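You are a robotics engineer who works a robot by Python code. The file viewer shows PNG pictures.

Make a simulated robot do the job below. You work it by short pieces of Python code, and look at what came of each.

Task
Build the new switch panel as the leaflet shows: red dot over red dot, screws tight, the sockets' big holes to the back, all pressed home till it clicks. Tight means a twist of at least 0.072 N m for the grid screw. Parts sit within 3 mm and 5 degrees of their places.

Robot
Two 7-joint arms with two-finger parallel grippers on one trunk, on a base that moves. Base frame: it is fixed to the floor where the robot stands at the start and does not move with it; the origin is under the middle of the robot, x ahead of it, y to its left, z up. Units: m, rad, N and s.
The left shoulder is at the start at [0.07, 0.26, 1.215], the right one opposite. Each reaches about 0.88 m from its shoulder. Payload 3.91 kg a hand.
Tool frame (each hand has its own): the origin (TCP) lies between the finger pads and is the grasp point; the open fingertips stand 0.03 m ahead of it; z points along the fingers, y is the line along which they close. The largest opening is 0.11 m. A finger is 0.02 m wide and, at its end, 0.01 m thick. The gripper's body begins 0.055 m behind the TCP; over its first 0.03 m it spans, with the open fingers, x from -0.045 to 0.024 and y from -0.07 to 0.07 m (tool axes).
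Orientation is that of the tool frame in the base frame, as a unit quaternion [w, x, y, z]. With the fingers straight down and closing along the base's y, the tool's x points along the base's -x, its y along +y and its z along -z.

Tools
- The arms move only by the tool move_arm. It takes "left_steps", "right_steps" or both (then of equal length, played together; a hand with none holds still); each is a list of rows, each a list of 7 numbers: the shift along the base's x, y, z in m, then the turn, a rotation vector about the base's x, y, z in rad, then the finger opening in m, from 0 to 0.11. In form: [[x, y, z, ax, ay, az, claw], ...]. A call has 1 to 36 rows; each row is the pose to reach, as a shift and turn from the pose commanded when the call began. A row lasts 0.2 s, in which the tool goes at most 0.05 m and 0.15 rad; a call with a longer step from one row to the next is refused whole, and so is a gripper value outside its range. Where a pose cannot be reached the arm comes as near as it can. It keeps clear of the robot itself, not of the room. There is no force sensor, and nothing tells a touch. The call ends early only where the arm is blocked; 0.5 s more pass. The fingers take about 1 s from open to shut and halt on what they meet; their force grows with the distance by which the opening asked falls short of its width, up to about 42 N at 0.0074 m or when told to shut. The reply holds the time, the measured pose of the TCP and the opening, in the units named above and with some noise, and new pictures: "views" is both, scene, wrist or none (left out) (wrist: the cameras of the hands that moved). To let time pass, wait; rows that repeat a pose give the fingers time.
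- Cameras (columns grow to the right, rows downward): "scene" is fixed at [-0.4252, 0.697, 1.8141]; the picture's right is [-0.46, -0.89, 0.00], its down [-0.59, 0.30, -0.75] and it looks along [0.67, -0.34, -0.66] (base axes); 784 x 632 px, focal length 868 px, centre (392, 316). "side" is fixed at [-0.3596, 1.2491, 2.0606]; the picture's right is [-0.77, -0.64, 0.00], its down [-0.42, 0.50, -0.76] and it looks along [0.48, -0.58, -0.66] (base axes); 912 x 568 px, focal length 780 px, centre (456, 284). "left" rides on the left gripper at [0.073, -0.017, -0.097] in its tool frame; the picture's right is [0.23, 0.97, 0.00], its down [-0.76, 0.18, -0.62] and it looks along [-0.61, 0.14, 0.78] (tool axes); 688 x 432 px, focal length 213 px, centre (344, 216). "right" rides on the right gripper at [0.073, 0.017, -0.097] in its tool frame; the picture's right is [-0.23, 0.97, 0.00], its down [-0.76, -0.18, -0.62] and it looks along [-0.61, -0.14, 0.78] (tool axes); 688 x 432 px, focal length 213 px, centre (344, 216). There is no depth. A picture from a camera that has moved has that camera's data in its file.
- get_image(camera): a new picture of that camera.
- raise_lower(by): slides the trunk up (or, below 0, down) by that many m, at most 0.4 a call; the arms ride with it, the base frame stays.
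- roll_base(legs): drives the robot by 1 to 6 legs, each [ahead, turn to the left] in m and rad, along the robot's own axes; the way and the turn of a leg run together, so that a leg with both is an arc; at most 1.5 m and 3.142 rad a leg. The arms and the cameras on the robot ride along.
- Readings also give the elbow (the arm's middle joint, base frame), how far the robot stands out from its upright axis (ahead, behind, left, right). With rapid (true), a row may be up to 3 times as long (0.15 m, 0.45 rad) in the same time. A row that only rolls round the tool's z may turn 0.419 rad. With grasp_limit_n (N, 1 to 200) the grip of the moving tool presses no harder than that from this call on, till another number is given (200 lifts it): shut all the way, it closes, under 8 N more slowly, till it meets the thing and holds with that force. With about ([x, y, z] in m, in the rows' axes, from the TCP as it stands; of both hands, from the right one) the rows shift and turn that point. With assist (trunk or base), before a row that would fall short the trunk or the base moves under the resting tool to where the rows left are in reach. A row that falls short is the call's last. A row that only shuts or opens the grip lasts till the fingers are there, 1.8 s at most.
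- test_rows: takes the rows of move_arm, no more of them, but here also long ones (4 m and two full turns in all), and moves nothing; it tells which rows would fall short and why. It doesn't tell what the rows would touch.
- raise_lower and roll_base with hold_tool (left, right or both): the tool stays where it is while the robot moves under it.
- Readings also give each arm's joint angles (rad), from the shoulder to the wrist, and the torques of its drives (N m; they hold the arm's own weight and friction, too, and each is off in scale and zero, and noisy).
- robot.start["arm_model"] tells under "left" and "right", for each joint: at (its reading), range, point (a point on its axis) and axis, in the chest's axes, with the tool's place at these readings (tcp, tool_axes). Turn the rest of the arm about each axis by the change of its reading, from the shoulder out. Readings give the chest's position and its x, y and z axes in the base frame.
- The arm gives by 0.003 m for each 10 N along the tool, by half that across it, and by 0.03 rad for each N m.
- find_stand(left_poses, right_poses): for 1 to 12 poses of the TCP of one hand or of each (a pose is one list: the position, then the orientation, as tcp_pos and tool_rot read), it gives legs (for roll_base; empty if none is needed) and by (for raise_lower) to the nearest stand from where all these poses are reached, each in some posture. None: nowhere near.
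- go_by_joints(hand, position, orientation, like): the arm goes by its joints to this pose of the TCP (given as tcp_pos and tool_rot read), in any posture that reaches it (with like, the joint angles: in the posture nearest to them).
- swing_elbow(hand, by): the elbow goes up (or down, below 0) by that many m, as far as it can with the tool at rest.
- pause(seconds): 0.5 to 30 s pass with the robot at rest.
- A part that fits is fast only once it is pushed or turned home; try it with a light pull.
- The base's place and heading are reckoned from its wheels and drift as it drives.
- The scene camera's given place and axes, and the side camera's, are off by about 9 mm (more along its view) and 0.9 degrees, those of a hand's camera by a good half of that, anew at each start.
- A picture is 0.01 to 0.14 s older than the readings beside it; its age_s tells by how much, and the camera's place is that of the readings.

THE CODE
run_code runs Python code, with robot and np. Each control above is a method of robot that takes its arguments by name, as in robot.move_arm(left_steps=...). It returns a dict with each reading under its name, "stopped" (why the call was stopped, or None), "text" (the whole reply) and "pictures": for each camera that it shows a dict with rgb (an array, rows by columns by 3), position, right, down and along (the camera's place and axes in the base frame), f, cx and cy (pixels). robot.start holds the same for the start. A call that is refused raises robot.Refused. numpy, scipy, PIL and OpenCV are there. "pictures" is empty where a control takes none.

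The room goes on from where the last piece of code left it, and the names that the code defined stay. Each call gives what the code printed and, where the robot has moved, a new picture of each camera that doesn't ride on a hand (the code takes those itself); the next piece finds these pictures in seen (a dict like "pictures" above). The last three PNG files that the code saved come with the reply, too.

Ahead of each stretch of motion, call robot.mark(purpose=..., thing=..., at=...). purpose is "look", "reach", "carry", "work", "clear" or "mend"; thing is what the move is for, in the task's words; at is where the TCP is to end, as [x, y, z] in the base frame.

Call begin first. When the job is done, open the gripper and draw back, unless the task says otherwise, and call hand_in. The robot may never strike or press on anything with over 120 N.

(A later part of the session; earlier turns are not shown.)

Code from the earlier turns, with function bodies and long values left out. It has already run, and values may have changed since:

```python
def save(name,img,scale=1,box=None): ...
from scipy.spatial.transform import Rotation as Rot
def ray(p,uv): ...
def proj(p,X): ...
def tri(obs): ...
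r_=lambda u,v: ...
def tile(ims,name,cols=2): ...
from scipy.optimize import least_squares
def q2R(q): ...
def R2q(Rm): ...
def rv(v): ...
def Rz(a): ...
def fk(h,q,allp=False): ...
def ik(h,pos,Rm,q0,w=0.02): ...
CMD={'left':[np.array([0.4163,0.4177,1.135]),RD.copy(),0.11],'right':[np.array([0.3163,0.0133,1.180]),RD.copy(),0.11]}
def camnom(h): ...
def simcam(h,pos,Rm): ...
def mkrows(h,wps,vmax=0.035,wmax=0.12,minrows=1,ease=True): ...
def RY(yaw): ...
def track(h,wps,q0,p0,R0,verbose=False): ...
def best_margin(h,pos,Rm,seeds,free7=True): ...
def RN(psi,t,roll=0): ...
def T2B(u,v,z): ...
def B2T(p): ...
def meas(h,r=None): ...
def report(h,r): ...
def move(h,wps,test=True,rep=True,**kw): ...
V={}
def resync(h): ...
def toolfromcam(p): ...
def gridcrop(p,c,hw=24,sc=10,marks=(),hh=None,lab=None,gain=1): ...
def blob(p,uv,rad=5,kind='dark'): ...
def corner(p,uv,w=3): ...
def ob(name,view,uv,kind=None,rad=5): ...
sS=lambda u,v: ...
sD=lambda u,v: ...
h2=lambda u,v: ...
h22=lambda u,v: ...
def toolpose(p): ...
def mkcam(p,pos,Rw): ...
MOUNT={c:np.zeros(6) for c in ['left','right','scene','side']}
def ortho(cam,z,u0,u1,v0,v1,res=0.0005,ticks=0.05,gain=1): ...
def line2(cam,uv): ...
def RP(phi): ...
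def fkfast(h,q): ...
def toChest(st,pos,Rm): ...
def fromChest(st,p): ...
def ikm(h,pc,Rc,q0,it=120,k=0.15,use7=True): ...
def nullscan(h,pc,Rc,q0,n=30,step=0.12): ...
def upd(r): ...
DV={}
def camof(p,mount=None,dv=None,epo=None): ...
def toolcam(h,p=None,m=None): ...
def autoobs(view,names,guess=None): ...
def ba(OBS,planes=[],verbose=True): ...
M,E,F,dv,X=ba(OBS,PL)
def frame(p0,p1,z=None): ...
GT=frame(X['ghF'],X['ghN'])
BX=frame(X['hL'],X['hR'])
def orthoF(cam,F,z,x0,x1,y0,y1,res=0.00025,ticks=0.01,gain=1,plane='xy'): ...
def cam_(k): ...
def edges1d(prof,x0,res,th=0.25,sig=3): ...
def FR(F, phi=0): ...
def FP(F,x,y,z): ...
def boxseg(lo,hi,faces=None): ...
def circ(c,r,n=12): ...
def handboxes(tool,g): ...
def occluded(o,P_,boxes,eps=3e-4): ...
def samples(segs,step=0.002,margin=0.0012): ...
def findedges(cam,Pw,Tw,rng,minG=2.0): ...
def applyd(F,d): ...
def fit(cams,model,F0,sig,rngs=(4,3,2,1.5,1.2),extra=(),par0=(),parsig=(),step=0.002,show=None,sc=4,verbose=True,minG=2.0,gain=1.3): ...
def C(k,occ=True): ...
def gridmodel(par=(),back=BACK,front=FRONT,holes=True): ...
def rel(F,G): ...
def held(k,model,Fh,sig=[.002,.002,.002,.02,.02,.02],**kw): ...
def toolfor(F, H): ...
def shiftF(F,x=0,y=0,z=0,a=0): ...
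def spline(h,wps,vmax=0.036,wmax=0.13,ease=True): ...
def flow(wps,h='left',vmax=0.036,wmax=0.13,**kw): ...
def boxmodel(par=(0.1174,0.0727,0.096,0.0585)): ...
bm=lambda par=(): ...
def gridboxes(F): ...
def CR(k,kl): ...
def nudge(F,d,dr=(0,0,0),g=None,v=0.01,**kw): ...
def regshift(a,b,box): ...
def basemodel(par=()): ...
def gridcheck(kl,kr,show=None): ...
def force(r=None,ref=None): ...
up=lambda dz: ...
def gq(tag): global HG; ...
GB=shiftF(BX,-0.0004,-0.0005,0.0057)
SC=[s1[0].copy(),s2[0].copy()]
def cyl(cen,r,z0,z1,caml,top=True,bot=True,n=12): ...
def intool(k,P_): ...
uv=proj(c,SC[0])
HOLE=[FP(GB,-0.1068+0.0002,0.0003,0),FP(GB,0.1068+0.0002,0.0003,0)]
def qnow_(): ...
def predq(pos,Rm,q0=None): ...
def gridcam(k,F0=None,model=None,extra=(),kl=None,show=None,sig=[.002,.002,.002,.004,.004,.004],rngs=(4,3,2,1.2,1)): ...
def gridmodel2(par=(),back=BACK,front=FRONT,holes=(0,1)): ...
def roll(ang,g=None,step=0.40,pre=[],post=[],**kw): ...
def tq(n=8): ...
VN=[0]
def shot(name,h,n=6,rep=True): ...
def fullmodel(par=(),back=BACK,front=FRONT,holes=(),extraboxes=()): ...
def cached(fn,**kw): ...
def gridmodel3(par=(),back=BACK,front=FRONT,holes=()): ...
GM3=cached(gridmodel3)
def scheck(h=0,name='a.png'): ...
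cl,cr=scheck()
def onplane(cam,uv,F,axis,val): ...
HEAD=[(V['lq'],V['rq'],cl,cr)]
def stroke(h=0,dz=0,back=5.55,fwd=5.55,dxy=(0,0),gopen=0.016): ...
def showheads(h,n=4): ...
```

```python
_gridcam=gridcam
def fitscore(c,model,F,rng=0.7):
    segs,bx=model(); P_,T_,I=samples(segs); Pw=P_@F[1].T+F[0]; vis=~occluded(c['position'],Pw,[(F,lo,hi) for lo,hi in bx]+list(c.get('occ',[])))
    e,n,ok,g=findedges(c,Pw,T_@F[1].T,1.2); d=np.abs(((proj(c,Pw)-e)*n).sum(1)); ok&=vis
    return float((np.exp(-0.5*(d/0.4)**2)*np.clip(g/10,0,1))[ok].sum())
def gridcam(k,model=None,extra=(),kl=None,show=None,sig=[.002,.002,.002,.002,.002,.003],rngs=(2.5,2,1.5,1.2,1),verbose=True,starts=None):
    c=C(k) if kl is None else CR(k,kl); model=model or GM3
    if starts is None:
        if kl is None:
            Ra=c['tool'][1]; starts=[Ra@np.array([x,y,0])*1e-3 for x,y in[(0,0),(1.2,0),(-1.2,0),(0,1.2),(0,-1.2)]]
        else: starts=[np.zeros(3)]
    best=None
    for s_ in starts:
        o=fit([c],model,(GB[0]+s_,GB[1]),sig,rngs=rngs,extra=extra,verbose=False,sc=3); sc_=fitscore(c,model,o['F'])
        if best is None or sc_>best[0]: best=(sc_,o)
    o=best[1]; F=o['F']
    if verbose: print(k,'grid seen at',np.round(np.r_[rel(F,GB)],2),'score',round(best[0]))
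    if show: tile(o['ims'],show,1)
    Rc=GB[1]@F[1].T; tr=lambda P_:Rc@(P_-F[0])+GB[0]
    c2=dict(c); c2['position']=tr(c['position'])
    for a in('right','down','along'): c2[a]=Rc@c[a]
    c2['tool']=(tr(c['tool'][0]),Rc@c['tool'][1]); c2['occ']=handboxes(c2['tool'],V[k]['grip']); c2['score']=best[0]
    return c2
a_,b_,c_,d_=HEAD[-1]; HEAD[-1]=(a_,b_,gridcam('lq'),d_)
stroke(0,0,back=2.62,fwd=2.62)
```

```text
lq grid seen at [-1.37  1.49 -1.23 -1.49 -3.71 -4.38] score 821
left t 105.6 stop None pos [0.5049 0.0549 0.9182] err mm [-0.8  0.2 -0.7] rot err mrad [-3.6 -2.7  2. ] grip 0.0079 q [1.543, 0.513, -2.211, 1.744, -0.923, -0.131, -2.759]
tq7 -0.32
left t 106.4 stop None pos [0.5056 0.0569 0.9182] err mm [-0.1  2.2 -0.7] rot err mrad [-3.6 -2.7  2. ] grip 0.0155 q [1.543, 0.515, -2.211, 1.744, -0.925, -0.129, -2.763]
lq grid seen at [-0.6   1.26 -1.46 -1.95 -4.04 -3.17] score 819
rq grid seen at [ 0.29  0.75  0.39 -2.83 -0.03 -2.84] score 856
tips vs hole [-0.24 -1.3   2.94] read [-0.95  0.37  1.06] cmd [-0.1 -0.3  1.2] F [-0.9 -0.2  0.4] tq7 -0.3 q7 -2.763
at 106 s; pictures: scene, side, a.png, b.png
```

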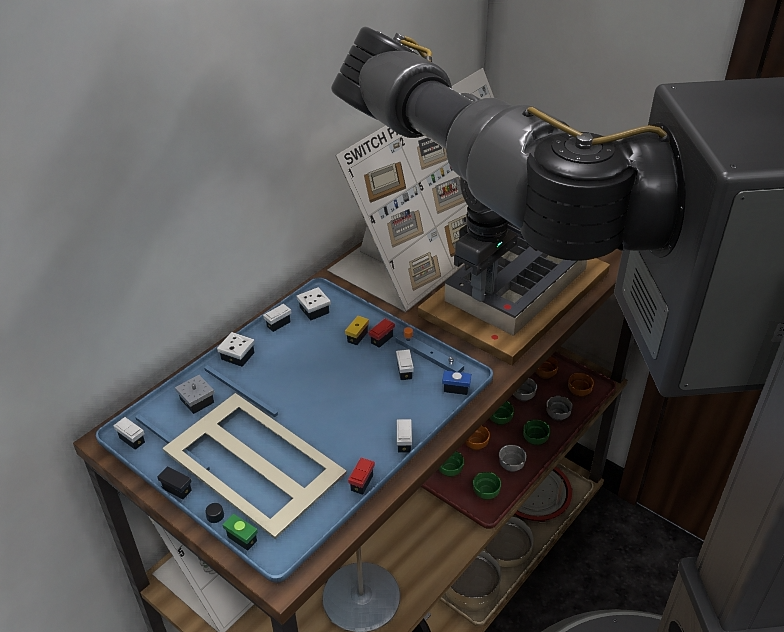

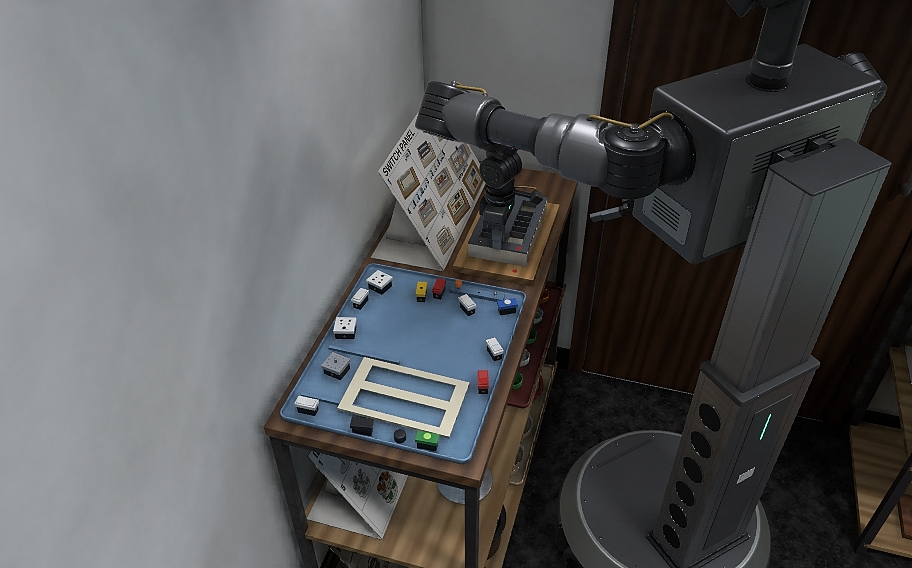

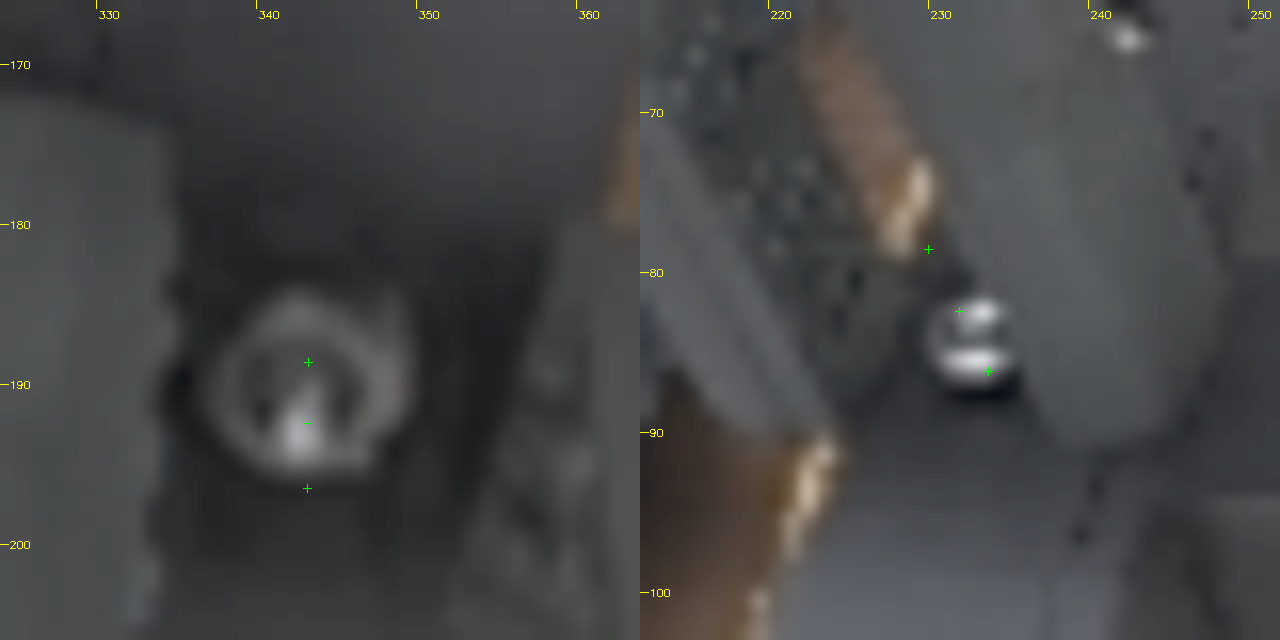

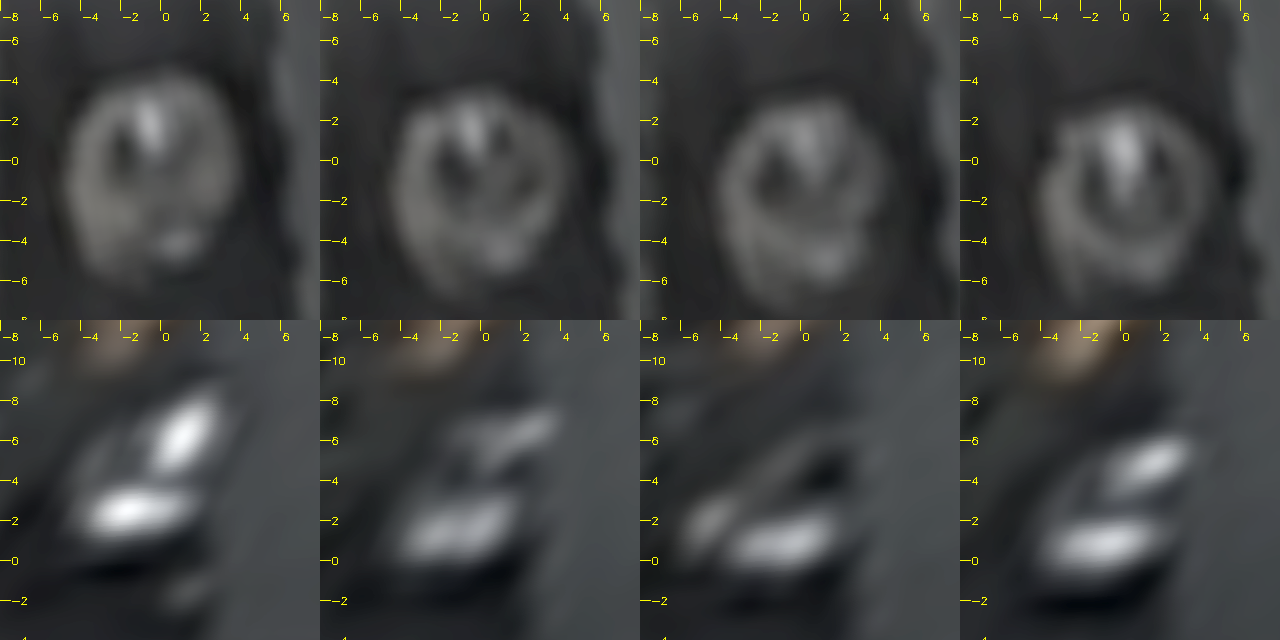

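```python
stroke(0,0,back=2.45,fwd=2.45)
```

```text
left t 110.3 stop None pos [0.5079 0.0546 0.9181] err mm [ 2.2 -0.1 -0.8] rot err mrad [-0.4  2.   0.1] grip 0.0076 q [1.546, 0.511, -2.21, 1.745, -0.93, -0.126, -2.756]
tq7 -0.36
left t 111.2 stop None pos [0.5043 0.0552 0.9187] err mm [-1.4  0.5 -0.2] rot err mrad [-0.4  2.   0.1] grip 0.016 q [1.546, 0.511, -2.21, 1.747, -0.93, -0.126, -2.758]
lq grid seen at [-0.4   0.88 -0.84 -1.1  -4.18 -3.99] score 824
rq grid seen at [ 0.3   0.82  0.49 -2.92 -0.26 -3.23] score 844
tips vs hole [ 0.1  -2.36  3.03] read [-0.31 -1.    1.75] cmd [-0.1 -0.3  1.2] F [0.  0.1 0.1] tq7 -0.35 q7 -2.758
at 111 s; pictures: scene, side, a.png, b.png
```

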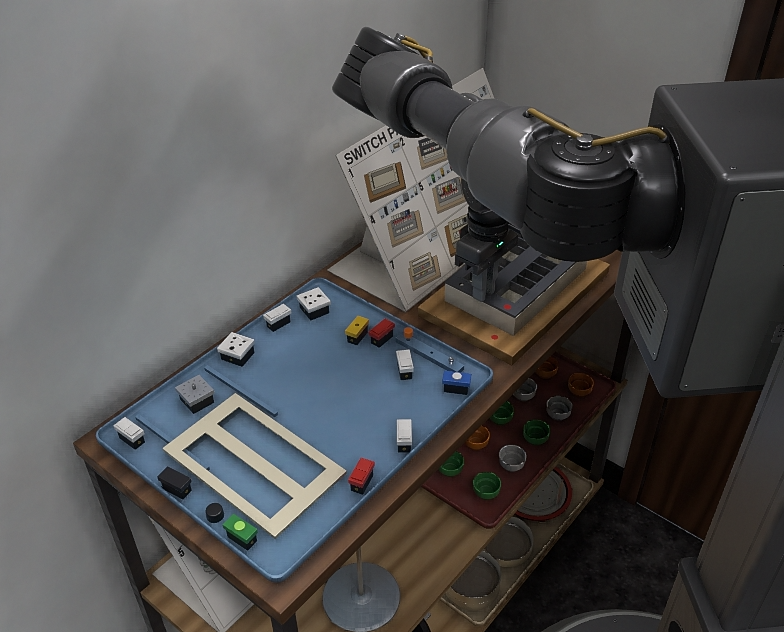

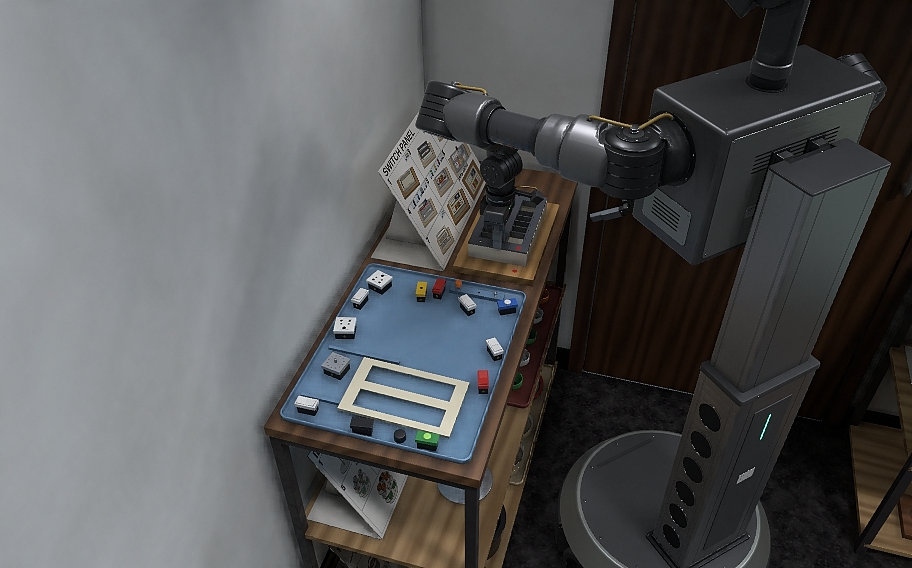

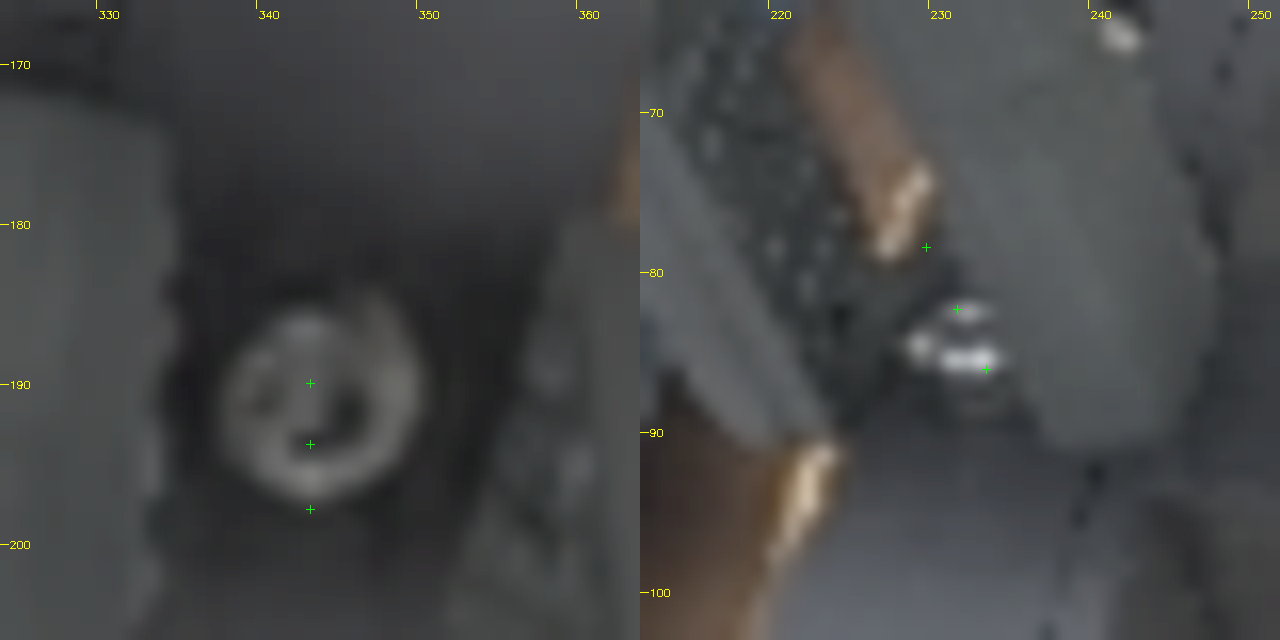

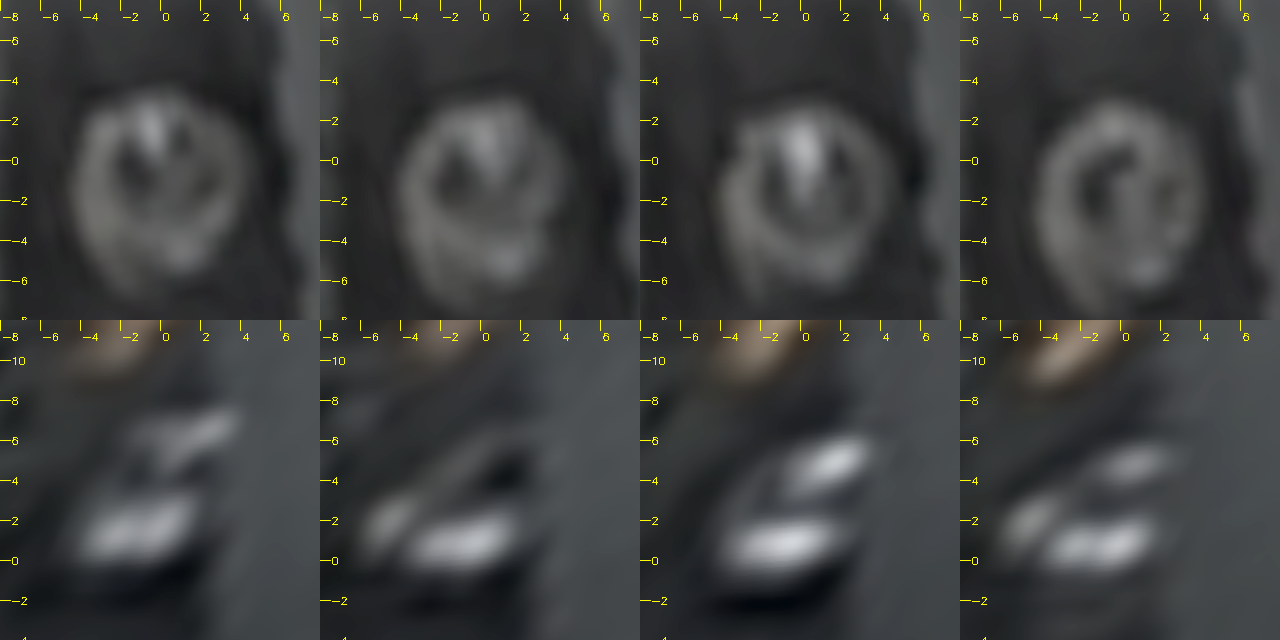

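```python
stroke(0,0,back=2.45,fwd=2.45)
```

```text
left t 114.9 stop None pos [0.5047 0.0541 0.9177] err mm [-1.  -0.6 -1.2] rot err mrad [-0.7  3.9  0.1] grip 0.0076 q [1.536, 0.517, -2.196, 1.74, -0.939, -0.127, -2.766]
tq7 -0.44
left t 115.9 stop None pos [0.5071 0.0555 0.9191] err mm [1.4 0.8 0.2] rot err mrad [-2.7  3.6 -2.3] grip 0.0156 q [1.536, 0.517, -2.196, 1.74, -0.939, -0.127, -2.77]
lq grid seen at [-0.28  1.99 -1.17 -1.03 -4.33 -5.43] score 813
rq grid seen at [ 0.15  0.97  0.35 -2.89  0.23 -2.83] score 842
tips vs hole [-0.4  -1.63  2.92] read [-0.7   1.05  1.28] cmd [-0.1 -0.3  1.2] F [-0.3 -0.2  0.2] tq7 -0.31 q7 -2.77
at 116 s; pictures: scene, side, a.png, b.png
```

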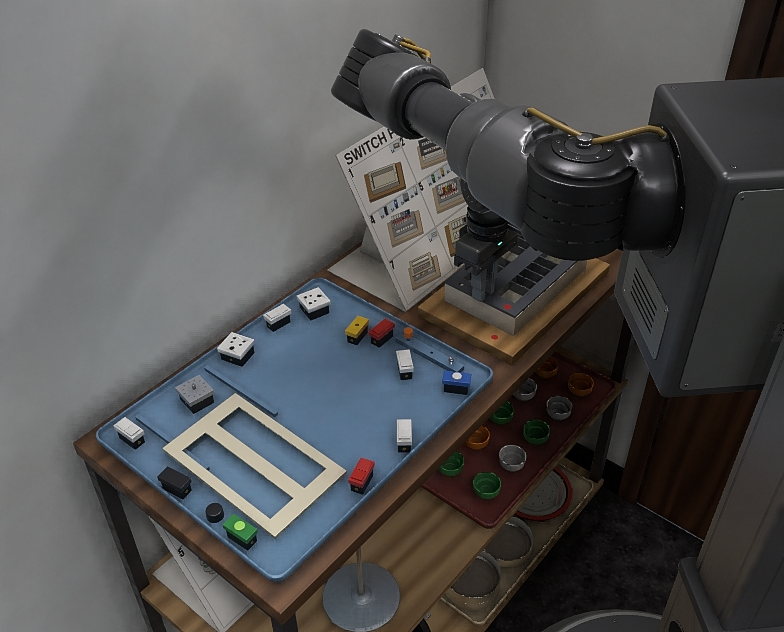

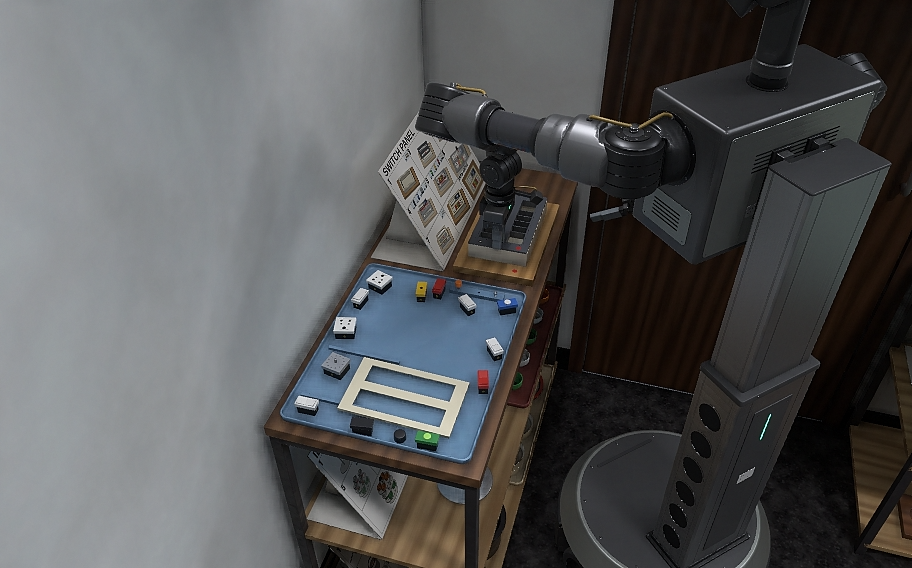

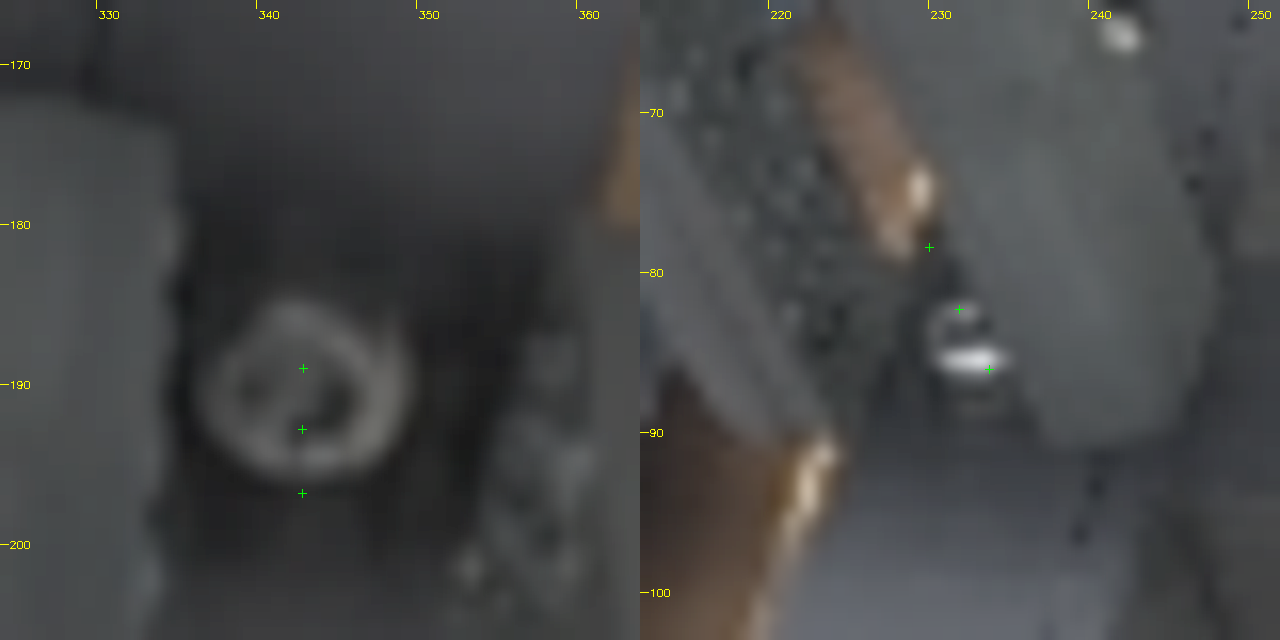

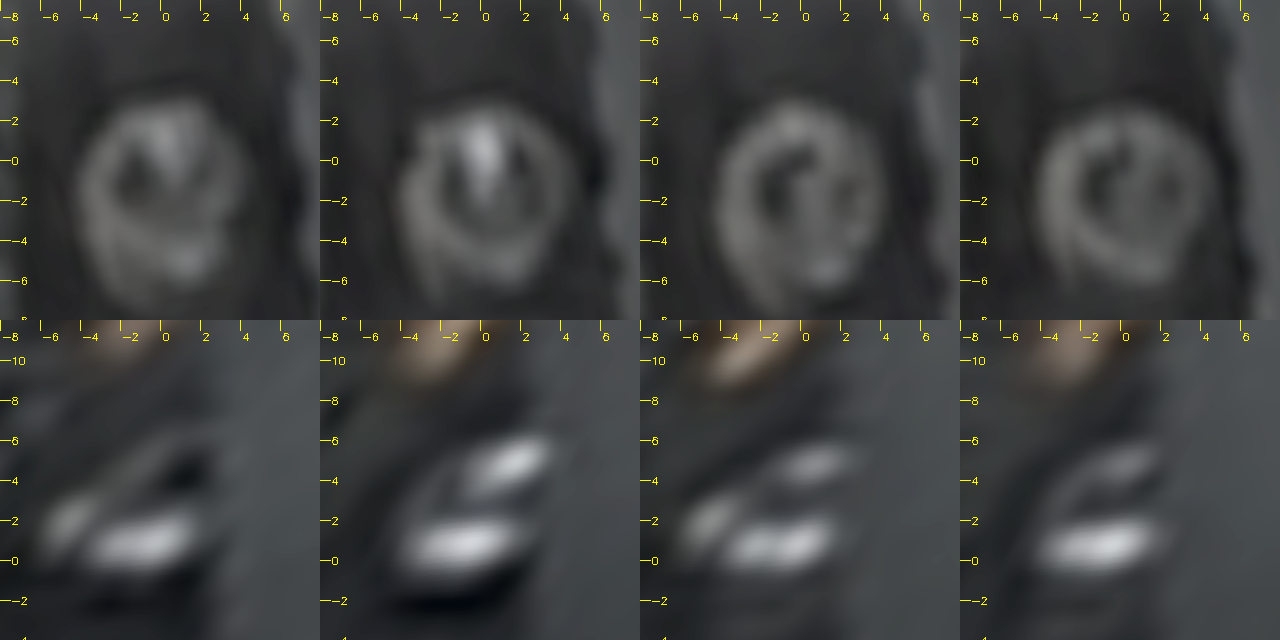

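```python
keys=['l15','l20']+['lq%d'%i for i in range(1,VN[0]+1)]
PV=[]
for k in keys:
    c=gridcam(k,verbose=False); a,Ra=c['tool']; t,Rt=V[k]['tp']
    phi=np.degrees(np.arctan2(*(GB[1].T@Rt[:,0])[1::-1]))
    tip=lambda a,Ra:a+Ra@np.array([0,0,0.03])
    PV.append((k,c)); print(k,'phi',round(phi),'score',round(c['score']),'vision-read in grid',np.round(GB[1].T@(tip(a,Ra)-tip(t,Rt))*1e3,2),'in tool',np.round(Rt.T@(tip(a,Ra)-tip(t,Rt))*1e3,2),'rot tool',np.round(Rot.from_matrix(Rt.T@Ra).as_rotvec()*1e3,1))
```

```text
l15 phi 90 score 764 vision-read in grid [-0.03  0.81 -0.27] in tool [ 0.81 -0.04  0.27] rot tool [ 0.8 -3.3  0.5]
l20 phi -142 score 345 vision-read in grid [-1.69 -0.89  1.27] in tool [ 1.88  0.35 -1.27] rot tool [-0.3  0.6  1.4]
lq1 phi -92 score 834 vision-read in grid [ 0.94 -1.7   1.53] in tool [ 1.67 -0.99 -1.53] rot tool [-2.4 -0.8 -3.5]
lq2 phi -133 score 341 vision-read in grid [-0.48 -0.88  2.91] in tool [ 0.98 -0.25 -2.91] rot tool [-0.9  0.6 -2.2]
lq3 phi -92 score 829 vision-read in grid [ 0.35 -1.68  1.55] in tool [ 1.67 -0.41 -1.55] rot tool [-4.  -1.2 -4.1]
lq4 phi -92 score 830 vision-read in grid [ 0.35 -2.35  0.44] in tool [ 2.34 -0.42 -0.43] rot tool [-4.  -0.6 -2.6]
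lq5 phi -91 score 821 vision-read in grid [ 0.37 -1.76  1.48] in tool [ 1.75 -0.42 -1.48] rot tool [-3.9 -1.2 -2.9]
lq6 phi -91 score 821 vision-read in grid [ 1.38 -1.96  1.62] in tool [ 1.93 -1.44 -1.62] rot tool [-3.7 -1.4 -4.4]
lq7 phi -91 score 819 vision-read in grid [ 0.61 -1.6   1.89] in tool [ 1.59 -0.66 -1.88] rot tool [-4.1 -1.9 -3.2]
lq8 phi -91 score 824 vision-read in grid [ 0.42 -1.31  1.29] in tool [ 1.3  -0.45 -1.29] rot tool [-4.2 -1.  -4. ]
lq9 phi -92 score 813 vision-read in grid [ 0.3  -2.57  1.64] in tool [ 2.57 -0.37 -1.63] rot tool [-4.3 -0.9 -5.4]
at 116 s; pictures: none, as the robot has not moved
```

```python
FO=[(0.11,-1,1,(261.7,159.3)),(0.11,-1,-1,(262,184.3)),(0.11,1,1,(423.7,193)),(0.11,1,-1,(412.8,214)),(0.0176,-1,1,(333.0,173.3)),(0.0176,1,1,(361.8,180.2)),(0.0078,-1,1,(340.0,174.5)),(0.0078,1,1,(353.7,178.2))]
# tray views as extra: grid frame unknown there
TV=[]
for k in['l3','l4','l5']:
    c=camof(V[k]); c['occ']=handboxes(c['tool'],V[k]['grip']); o=fit([c],gridmodel,GT,[.003,.003,.003,.01,.01,.01],rngs=(3,2,1.5,1.2,1),verbose=False); F=o['F']
    TV.append((k,F[1].T@(c['position']-F[0]),F[1].T@np.array([c['right'],c['down'],c['along']]).T))
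BV=[(k,GB[1].T@(c['position']-GB[0]),GB[1].T@np.array([c['right'],c['down'],c['along']]).T) for k,c in PV]
def f(x):
    m=x[:6]; r=[]
    for F,lst in((applyd(GB,x[6:12]),BV),(applyd(GT,x[12:18]),TV)):
        for k,pc_,Rc_ in lst:
            c=camof(V[k],mount=m); Rw=np.array([c['right'],c['down'],c['along']]).T
            w=0.5 if k in('l20','lq2') else 0.5 if k.startswith('lq') else 1
            e=np.array([0,0,0.15]); r+=list(w*((F[0]+F[1]@(pc_+Rc_@e))-(c['position']+Rw@e))/0.0005)+list(w*Rot.from_matrix(Rw.T@F[1]@Rc_).as_rotvec()/0.0015)
    tc=toolcam('left',m=m)
    for g,sy,sx,uv in FO: r+=list((proj(tc,[sx*x[18],sy*(g/2+x[19]),x[20]])-uv)/0.5)
    r+=[(x[18]-.0092)/.001,(x[19]-.001)/.001,(x[20]-.0298)/.0004]
    r+=list((m-MOUNT['left'])/[.003,.003,.003,.002,.002,.002])+list(x[6:12]/[.003,.003,.003,.0015,.0015,.003])+list(x[12:18]/[.003,.003,.003,.0015,.0015,.003])
    return np.array(r)
res=least_squares(f,np.r_[MOUNT['left'],np.zeros(12),.0092,.001,.03],x_scale=1e-3); x=res.x
sd=np.sqrt(np.diag(np.linalg.inv(res.jac.T@res.jac)))
print('mount',x[:6]*1e3,'was',MOUNT['left']*1e3,'sd',sd[:6]*1e3); print('GB',x[6:12]*1e3,'GT',x[12:18]*1e3,'fing',x[18:]*1e3); print(np.round(res.fun[-37:-21],1),np.sqrt(np.mean(res.fun**2)))
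```

```text
mount [ 3.2952 -0.4926 -1.8809  1.9212 -0.4117  0.2186] was [ 1.9257 -0.0467  0.7578  3.034   1.4026  0.6575] sd [0.2445 0.1874 0.566  0.7056 0.7122 1.3354]
GB [-0.1448  0.3841  1.8999  0.7145 -2.0386 -1.5338] GT [-0.0857  0.6637  2.2281  0.6029 -0.5421 -0.2121] fing [ 9.6164  1.0612 29.9214]
[ 0.  -1.1 -0.2  0.3  0.4 -0.1 -0.7 -0.5 -0.2  0.9 -0.9 -0.9  0.1  1.6  1.3  0.2] 0.6446929512175549
at 116 s; pictures: none, as the robot has not moved
```

```python
MOUNT['left']=x[:6].copy(); GBold=GB; GB=applyd(GB,x[6:12]*[1,1,1,0.5,0.5,1]); dW=GB[0]-GBold[0]; print(dW)
BX=(BX[0]+dW,GB[1]); SC=[s_+[0,0,0.0021] for s_ in SC]
for n in X: X[n]=X[n]+[0,0,0.0021]
for c in('scene','side'): MOUNT[c][2]+=0.0021
RCOR=dW-GBold[1]@np.array([0.3,0.75,0.4])*1e-3
def cam_(k):
    if V[k]['cam']=='right' and k not in DV: return camof(V[k],dv=np.r_[RCOR,0,0,0])
    if V[k]['cam']=='right': return camof(V[k],dv=DV[k]+[0,0,0.0021,0,0,0])
    return camof(V[k])
HOLE=[FP(GB,-0.1068,0.0,0),FP(GB,0.1068,0.0,0)]
for k in['l16','l17']:
    c=C(k); print(k,proj(c,SC[0]),proj(c,SC[1]))
print(tri([(C('l16'),(287.3,172.3)),(C('l15'),(73.5,84.5)),(C('l8'),(32.5,92.0)),(C('r17'),(161.8,126.3))]),SC[1])
p,Rm,g=CMD['left']
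robot.mark(purpose='reach',thing='screw',at=list(SC[1]+[0,0,0.027]))
ps=SC[1]+[0,0,0.036]; Rs=RP(90)
r=flow([(p+[0,0,0.022],Rm,0.018,0.015),(T2B(0.09,0.47,0.955),RP(10),0.018),(ps+[0,0,0.035],Rs,0.018,0.028),(ps,Rs,0.018,0.015)],wmax=0.14)
shot('l21','left',10); shot('r21','right',10); c=C('l21'); cr=C('r21')
uv=proj(c,SC[1]); tile([gridcrop(V['l21'],uv,30,10,[uv],gain=1.5),gridcrop(V['r21'],proj(cr,SC[1]),30,10,[proj(cr,SC[1])],gain=1.3)],'a.png')
print(intool('l21',SC[1])*1e3)
```

```text
[0.0003 0.0003 0.0019]
l16 [343.645  183.7929] [287.3848 172.6986]
l17 [343.3638 193.3103] [284.918  182.1125]
(array([0.436 , 0.1573, 0.8458]), [array([ 0.5, -0.6]), array([0.6, 0. ]), array([-0.3,  1.1]), array([ 0.3, -0.2])]) [0.4361 0.1565 0.846 ]
Traceback (most recent call last):
  File "code81", line 18, in <module>
    r=flow([(p+[0,0,0.022],Rm,0.018,0.015),(T2B(0.09,0.47,0.955),RP(10),0.018),(ps+[0,0,0.035],Rs,0.018,0.028),(ps,Rs,0.018,0.015)],wmax=0.14)
  File "code36", line 18, in flow
    return move(h,spline(h,wps,vmax,wmax),vmax=0.0495,wmax=0.149,**kw)
  File "code12", line 18, in move
    if 'every row is in reach' not in t: raise Exception(t)
                                         ^^^^^^^^^^^^^^^^^^
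Exception: left hand would fall short: row 25, 26, 27 (row 25: joint 3, 7 at its end (1 is at the shoulder); short by 0.004 m and 2.81 rad; another posture of the arm reaches the last pose; with assist the robot looks for a place from which the rows are in reach)
at 116 s; pictures: scene, side
```

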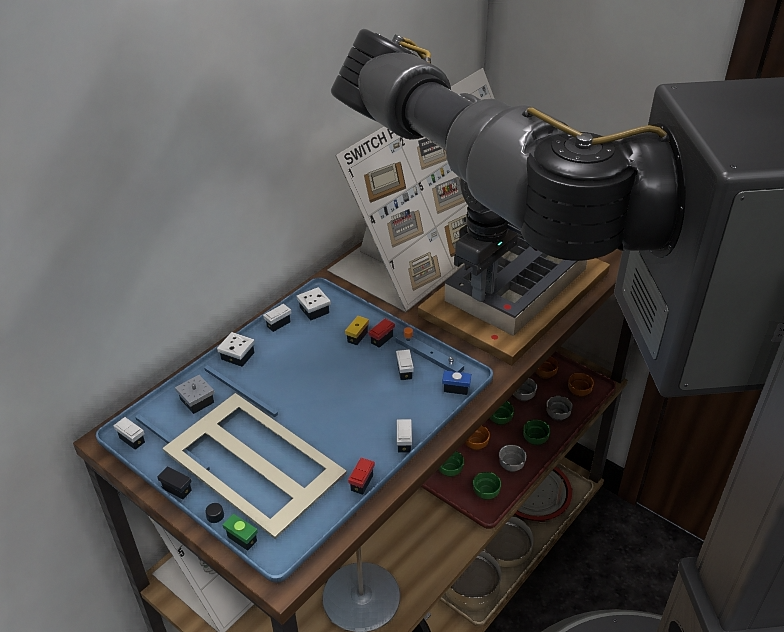

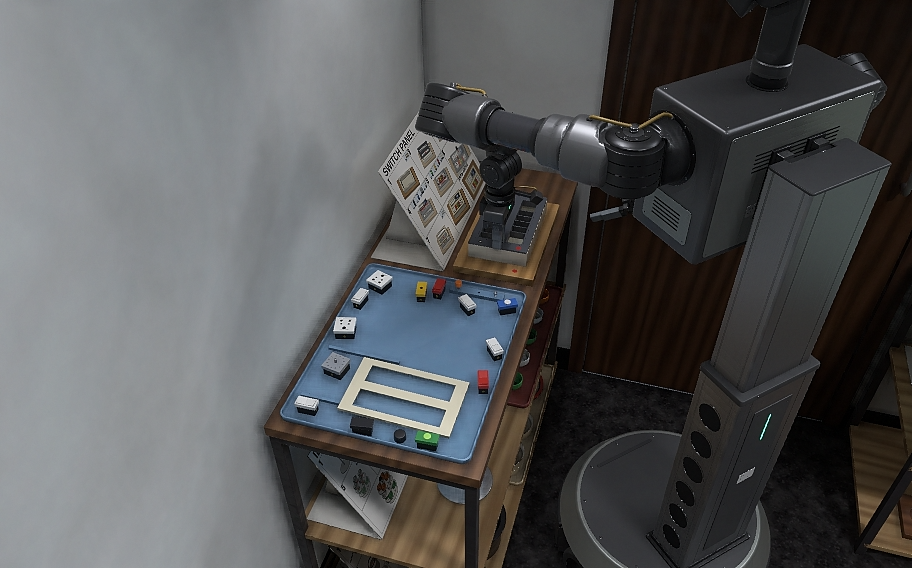

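```python
_mkrows=mkrows
def mkrows(h,wps,**kw):
    rows=_mkrows(h,wps,**kw); prev=np.zeros(3)
    for r_ in rows:
        v=np.array(r_[3:6]); a=np.linalg.norm(v)
        if a>1e-6:
            v=min([v*(a+2*np.pi*k)/a for k in(-1,0,1)],key=lambda w:np.linalg.norm(w-prev))
        r_[3:6]=[float(t) for t in v]; prev=v
    return rows
SC[1]=np.array([0.436,0.157,0.8459])
ps=SC[1]+[0,0,0.036]; Rs=RP(60)
r=flow([(p+[0,0,0.022],Rm,0.018,0.015),(T2B(0.09,0.47,0.955),RP(-10),0.018),(ps+[0,0,0.035],Rs,0.018,0.028),(ps,Rs,0.018,0.015)],wmax=0.14)
shot('l21','left',10); shot('r21','right',10); c=C('l21'); cr=C('r21')
uv=proj(c,SC[1]); tile([gridcrop(V['l21'],uv,30,10,[uv],gain=1.5),gridcrop(V['r21'],proj(cr,SC[1]),30,10,[proj(cr,SC[1])],gain=1.3)],'a.png')
print(intool('l21',SC[1])*1e3,uv)
```

```text
left t 121.0 stop None pos [0.4351 0.1563 0.881 ] err mm [-0.9 -0.7 -0.9] rot err mrad [-1.9  2.1 -0.7] grip 0.0175 q [1.325, 0.819, -2.066, 1.986, -0.995, -0.412, -0.218]
l21 tool-cmd mm [-0.41 -0.04 -0.76] mrad [-2.8  2.1 -2.8] meas-cam [-0.98 -1.33 -0.28]
[ 0.4622 -0.1896 35.2379] [343.9027 184.3052]
at 121 s; pictures: scene, side, a.png
```

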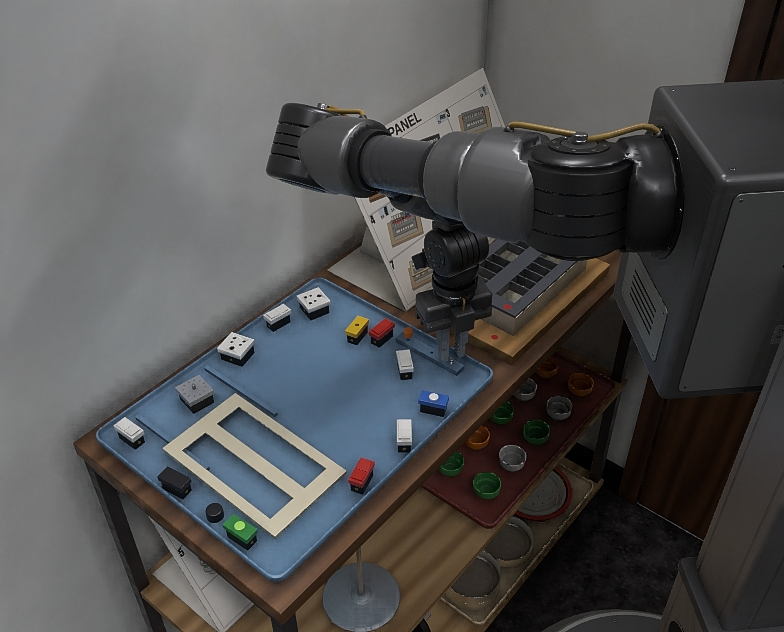

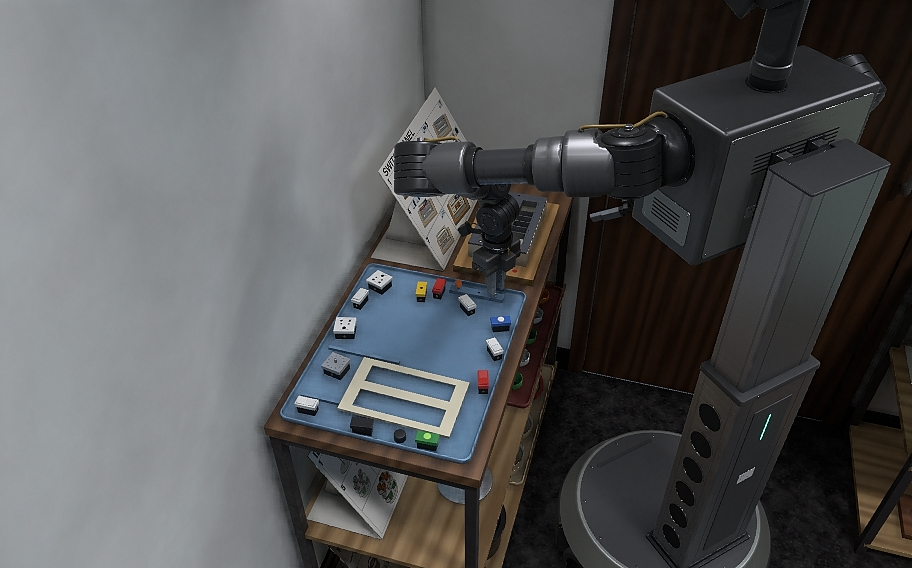

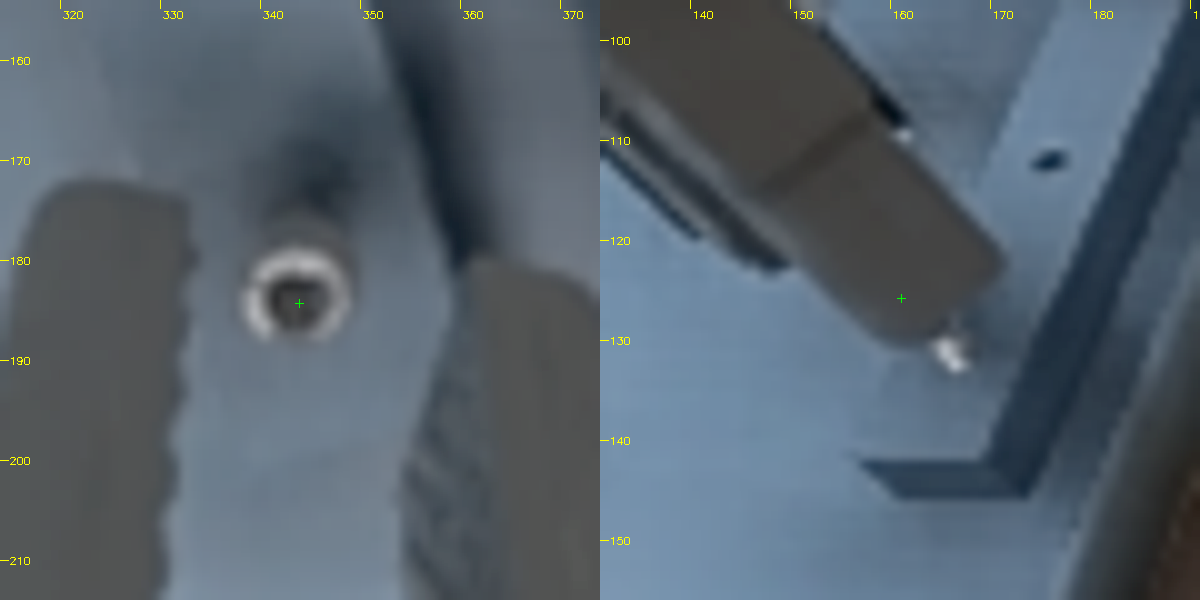

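```python
shot('scene4','scene',8); shot('side4','side',8)
tile([ortho(cam_('scene3'),0.855,-0.18,0.08,0.37,0.56,0.0004),ortho(cam_('scene4'),0.855,-0.18,0.08,0.37,0.56,0.0004),ortho(cam_('side3'),0.855,-0.18,0.08,0.37,0.56,0.0004),ortho(cam_('side4'),0.855,-0.18,0.08,0.37,0.56,0.0004)],'a.png')
save('b.png',V['l21'],2)
d_=np.abs(V['scene4']['rgb'].astype(int)-V['scene3']['rgb']).max(2); save('c.png',np.clip(d_*4,0,255).astype(np.uint8)[250:600,60:540],2)
```

```text
at 121 s; pictures: a.png, b.png, c.png
```

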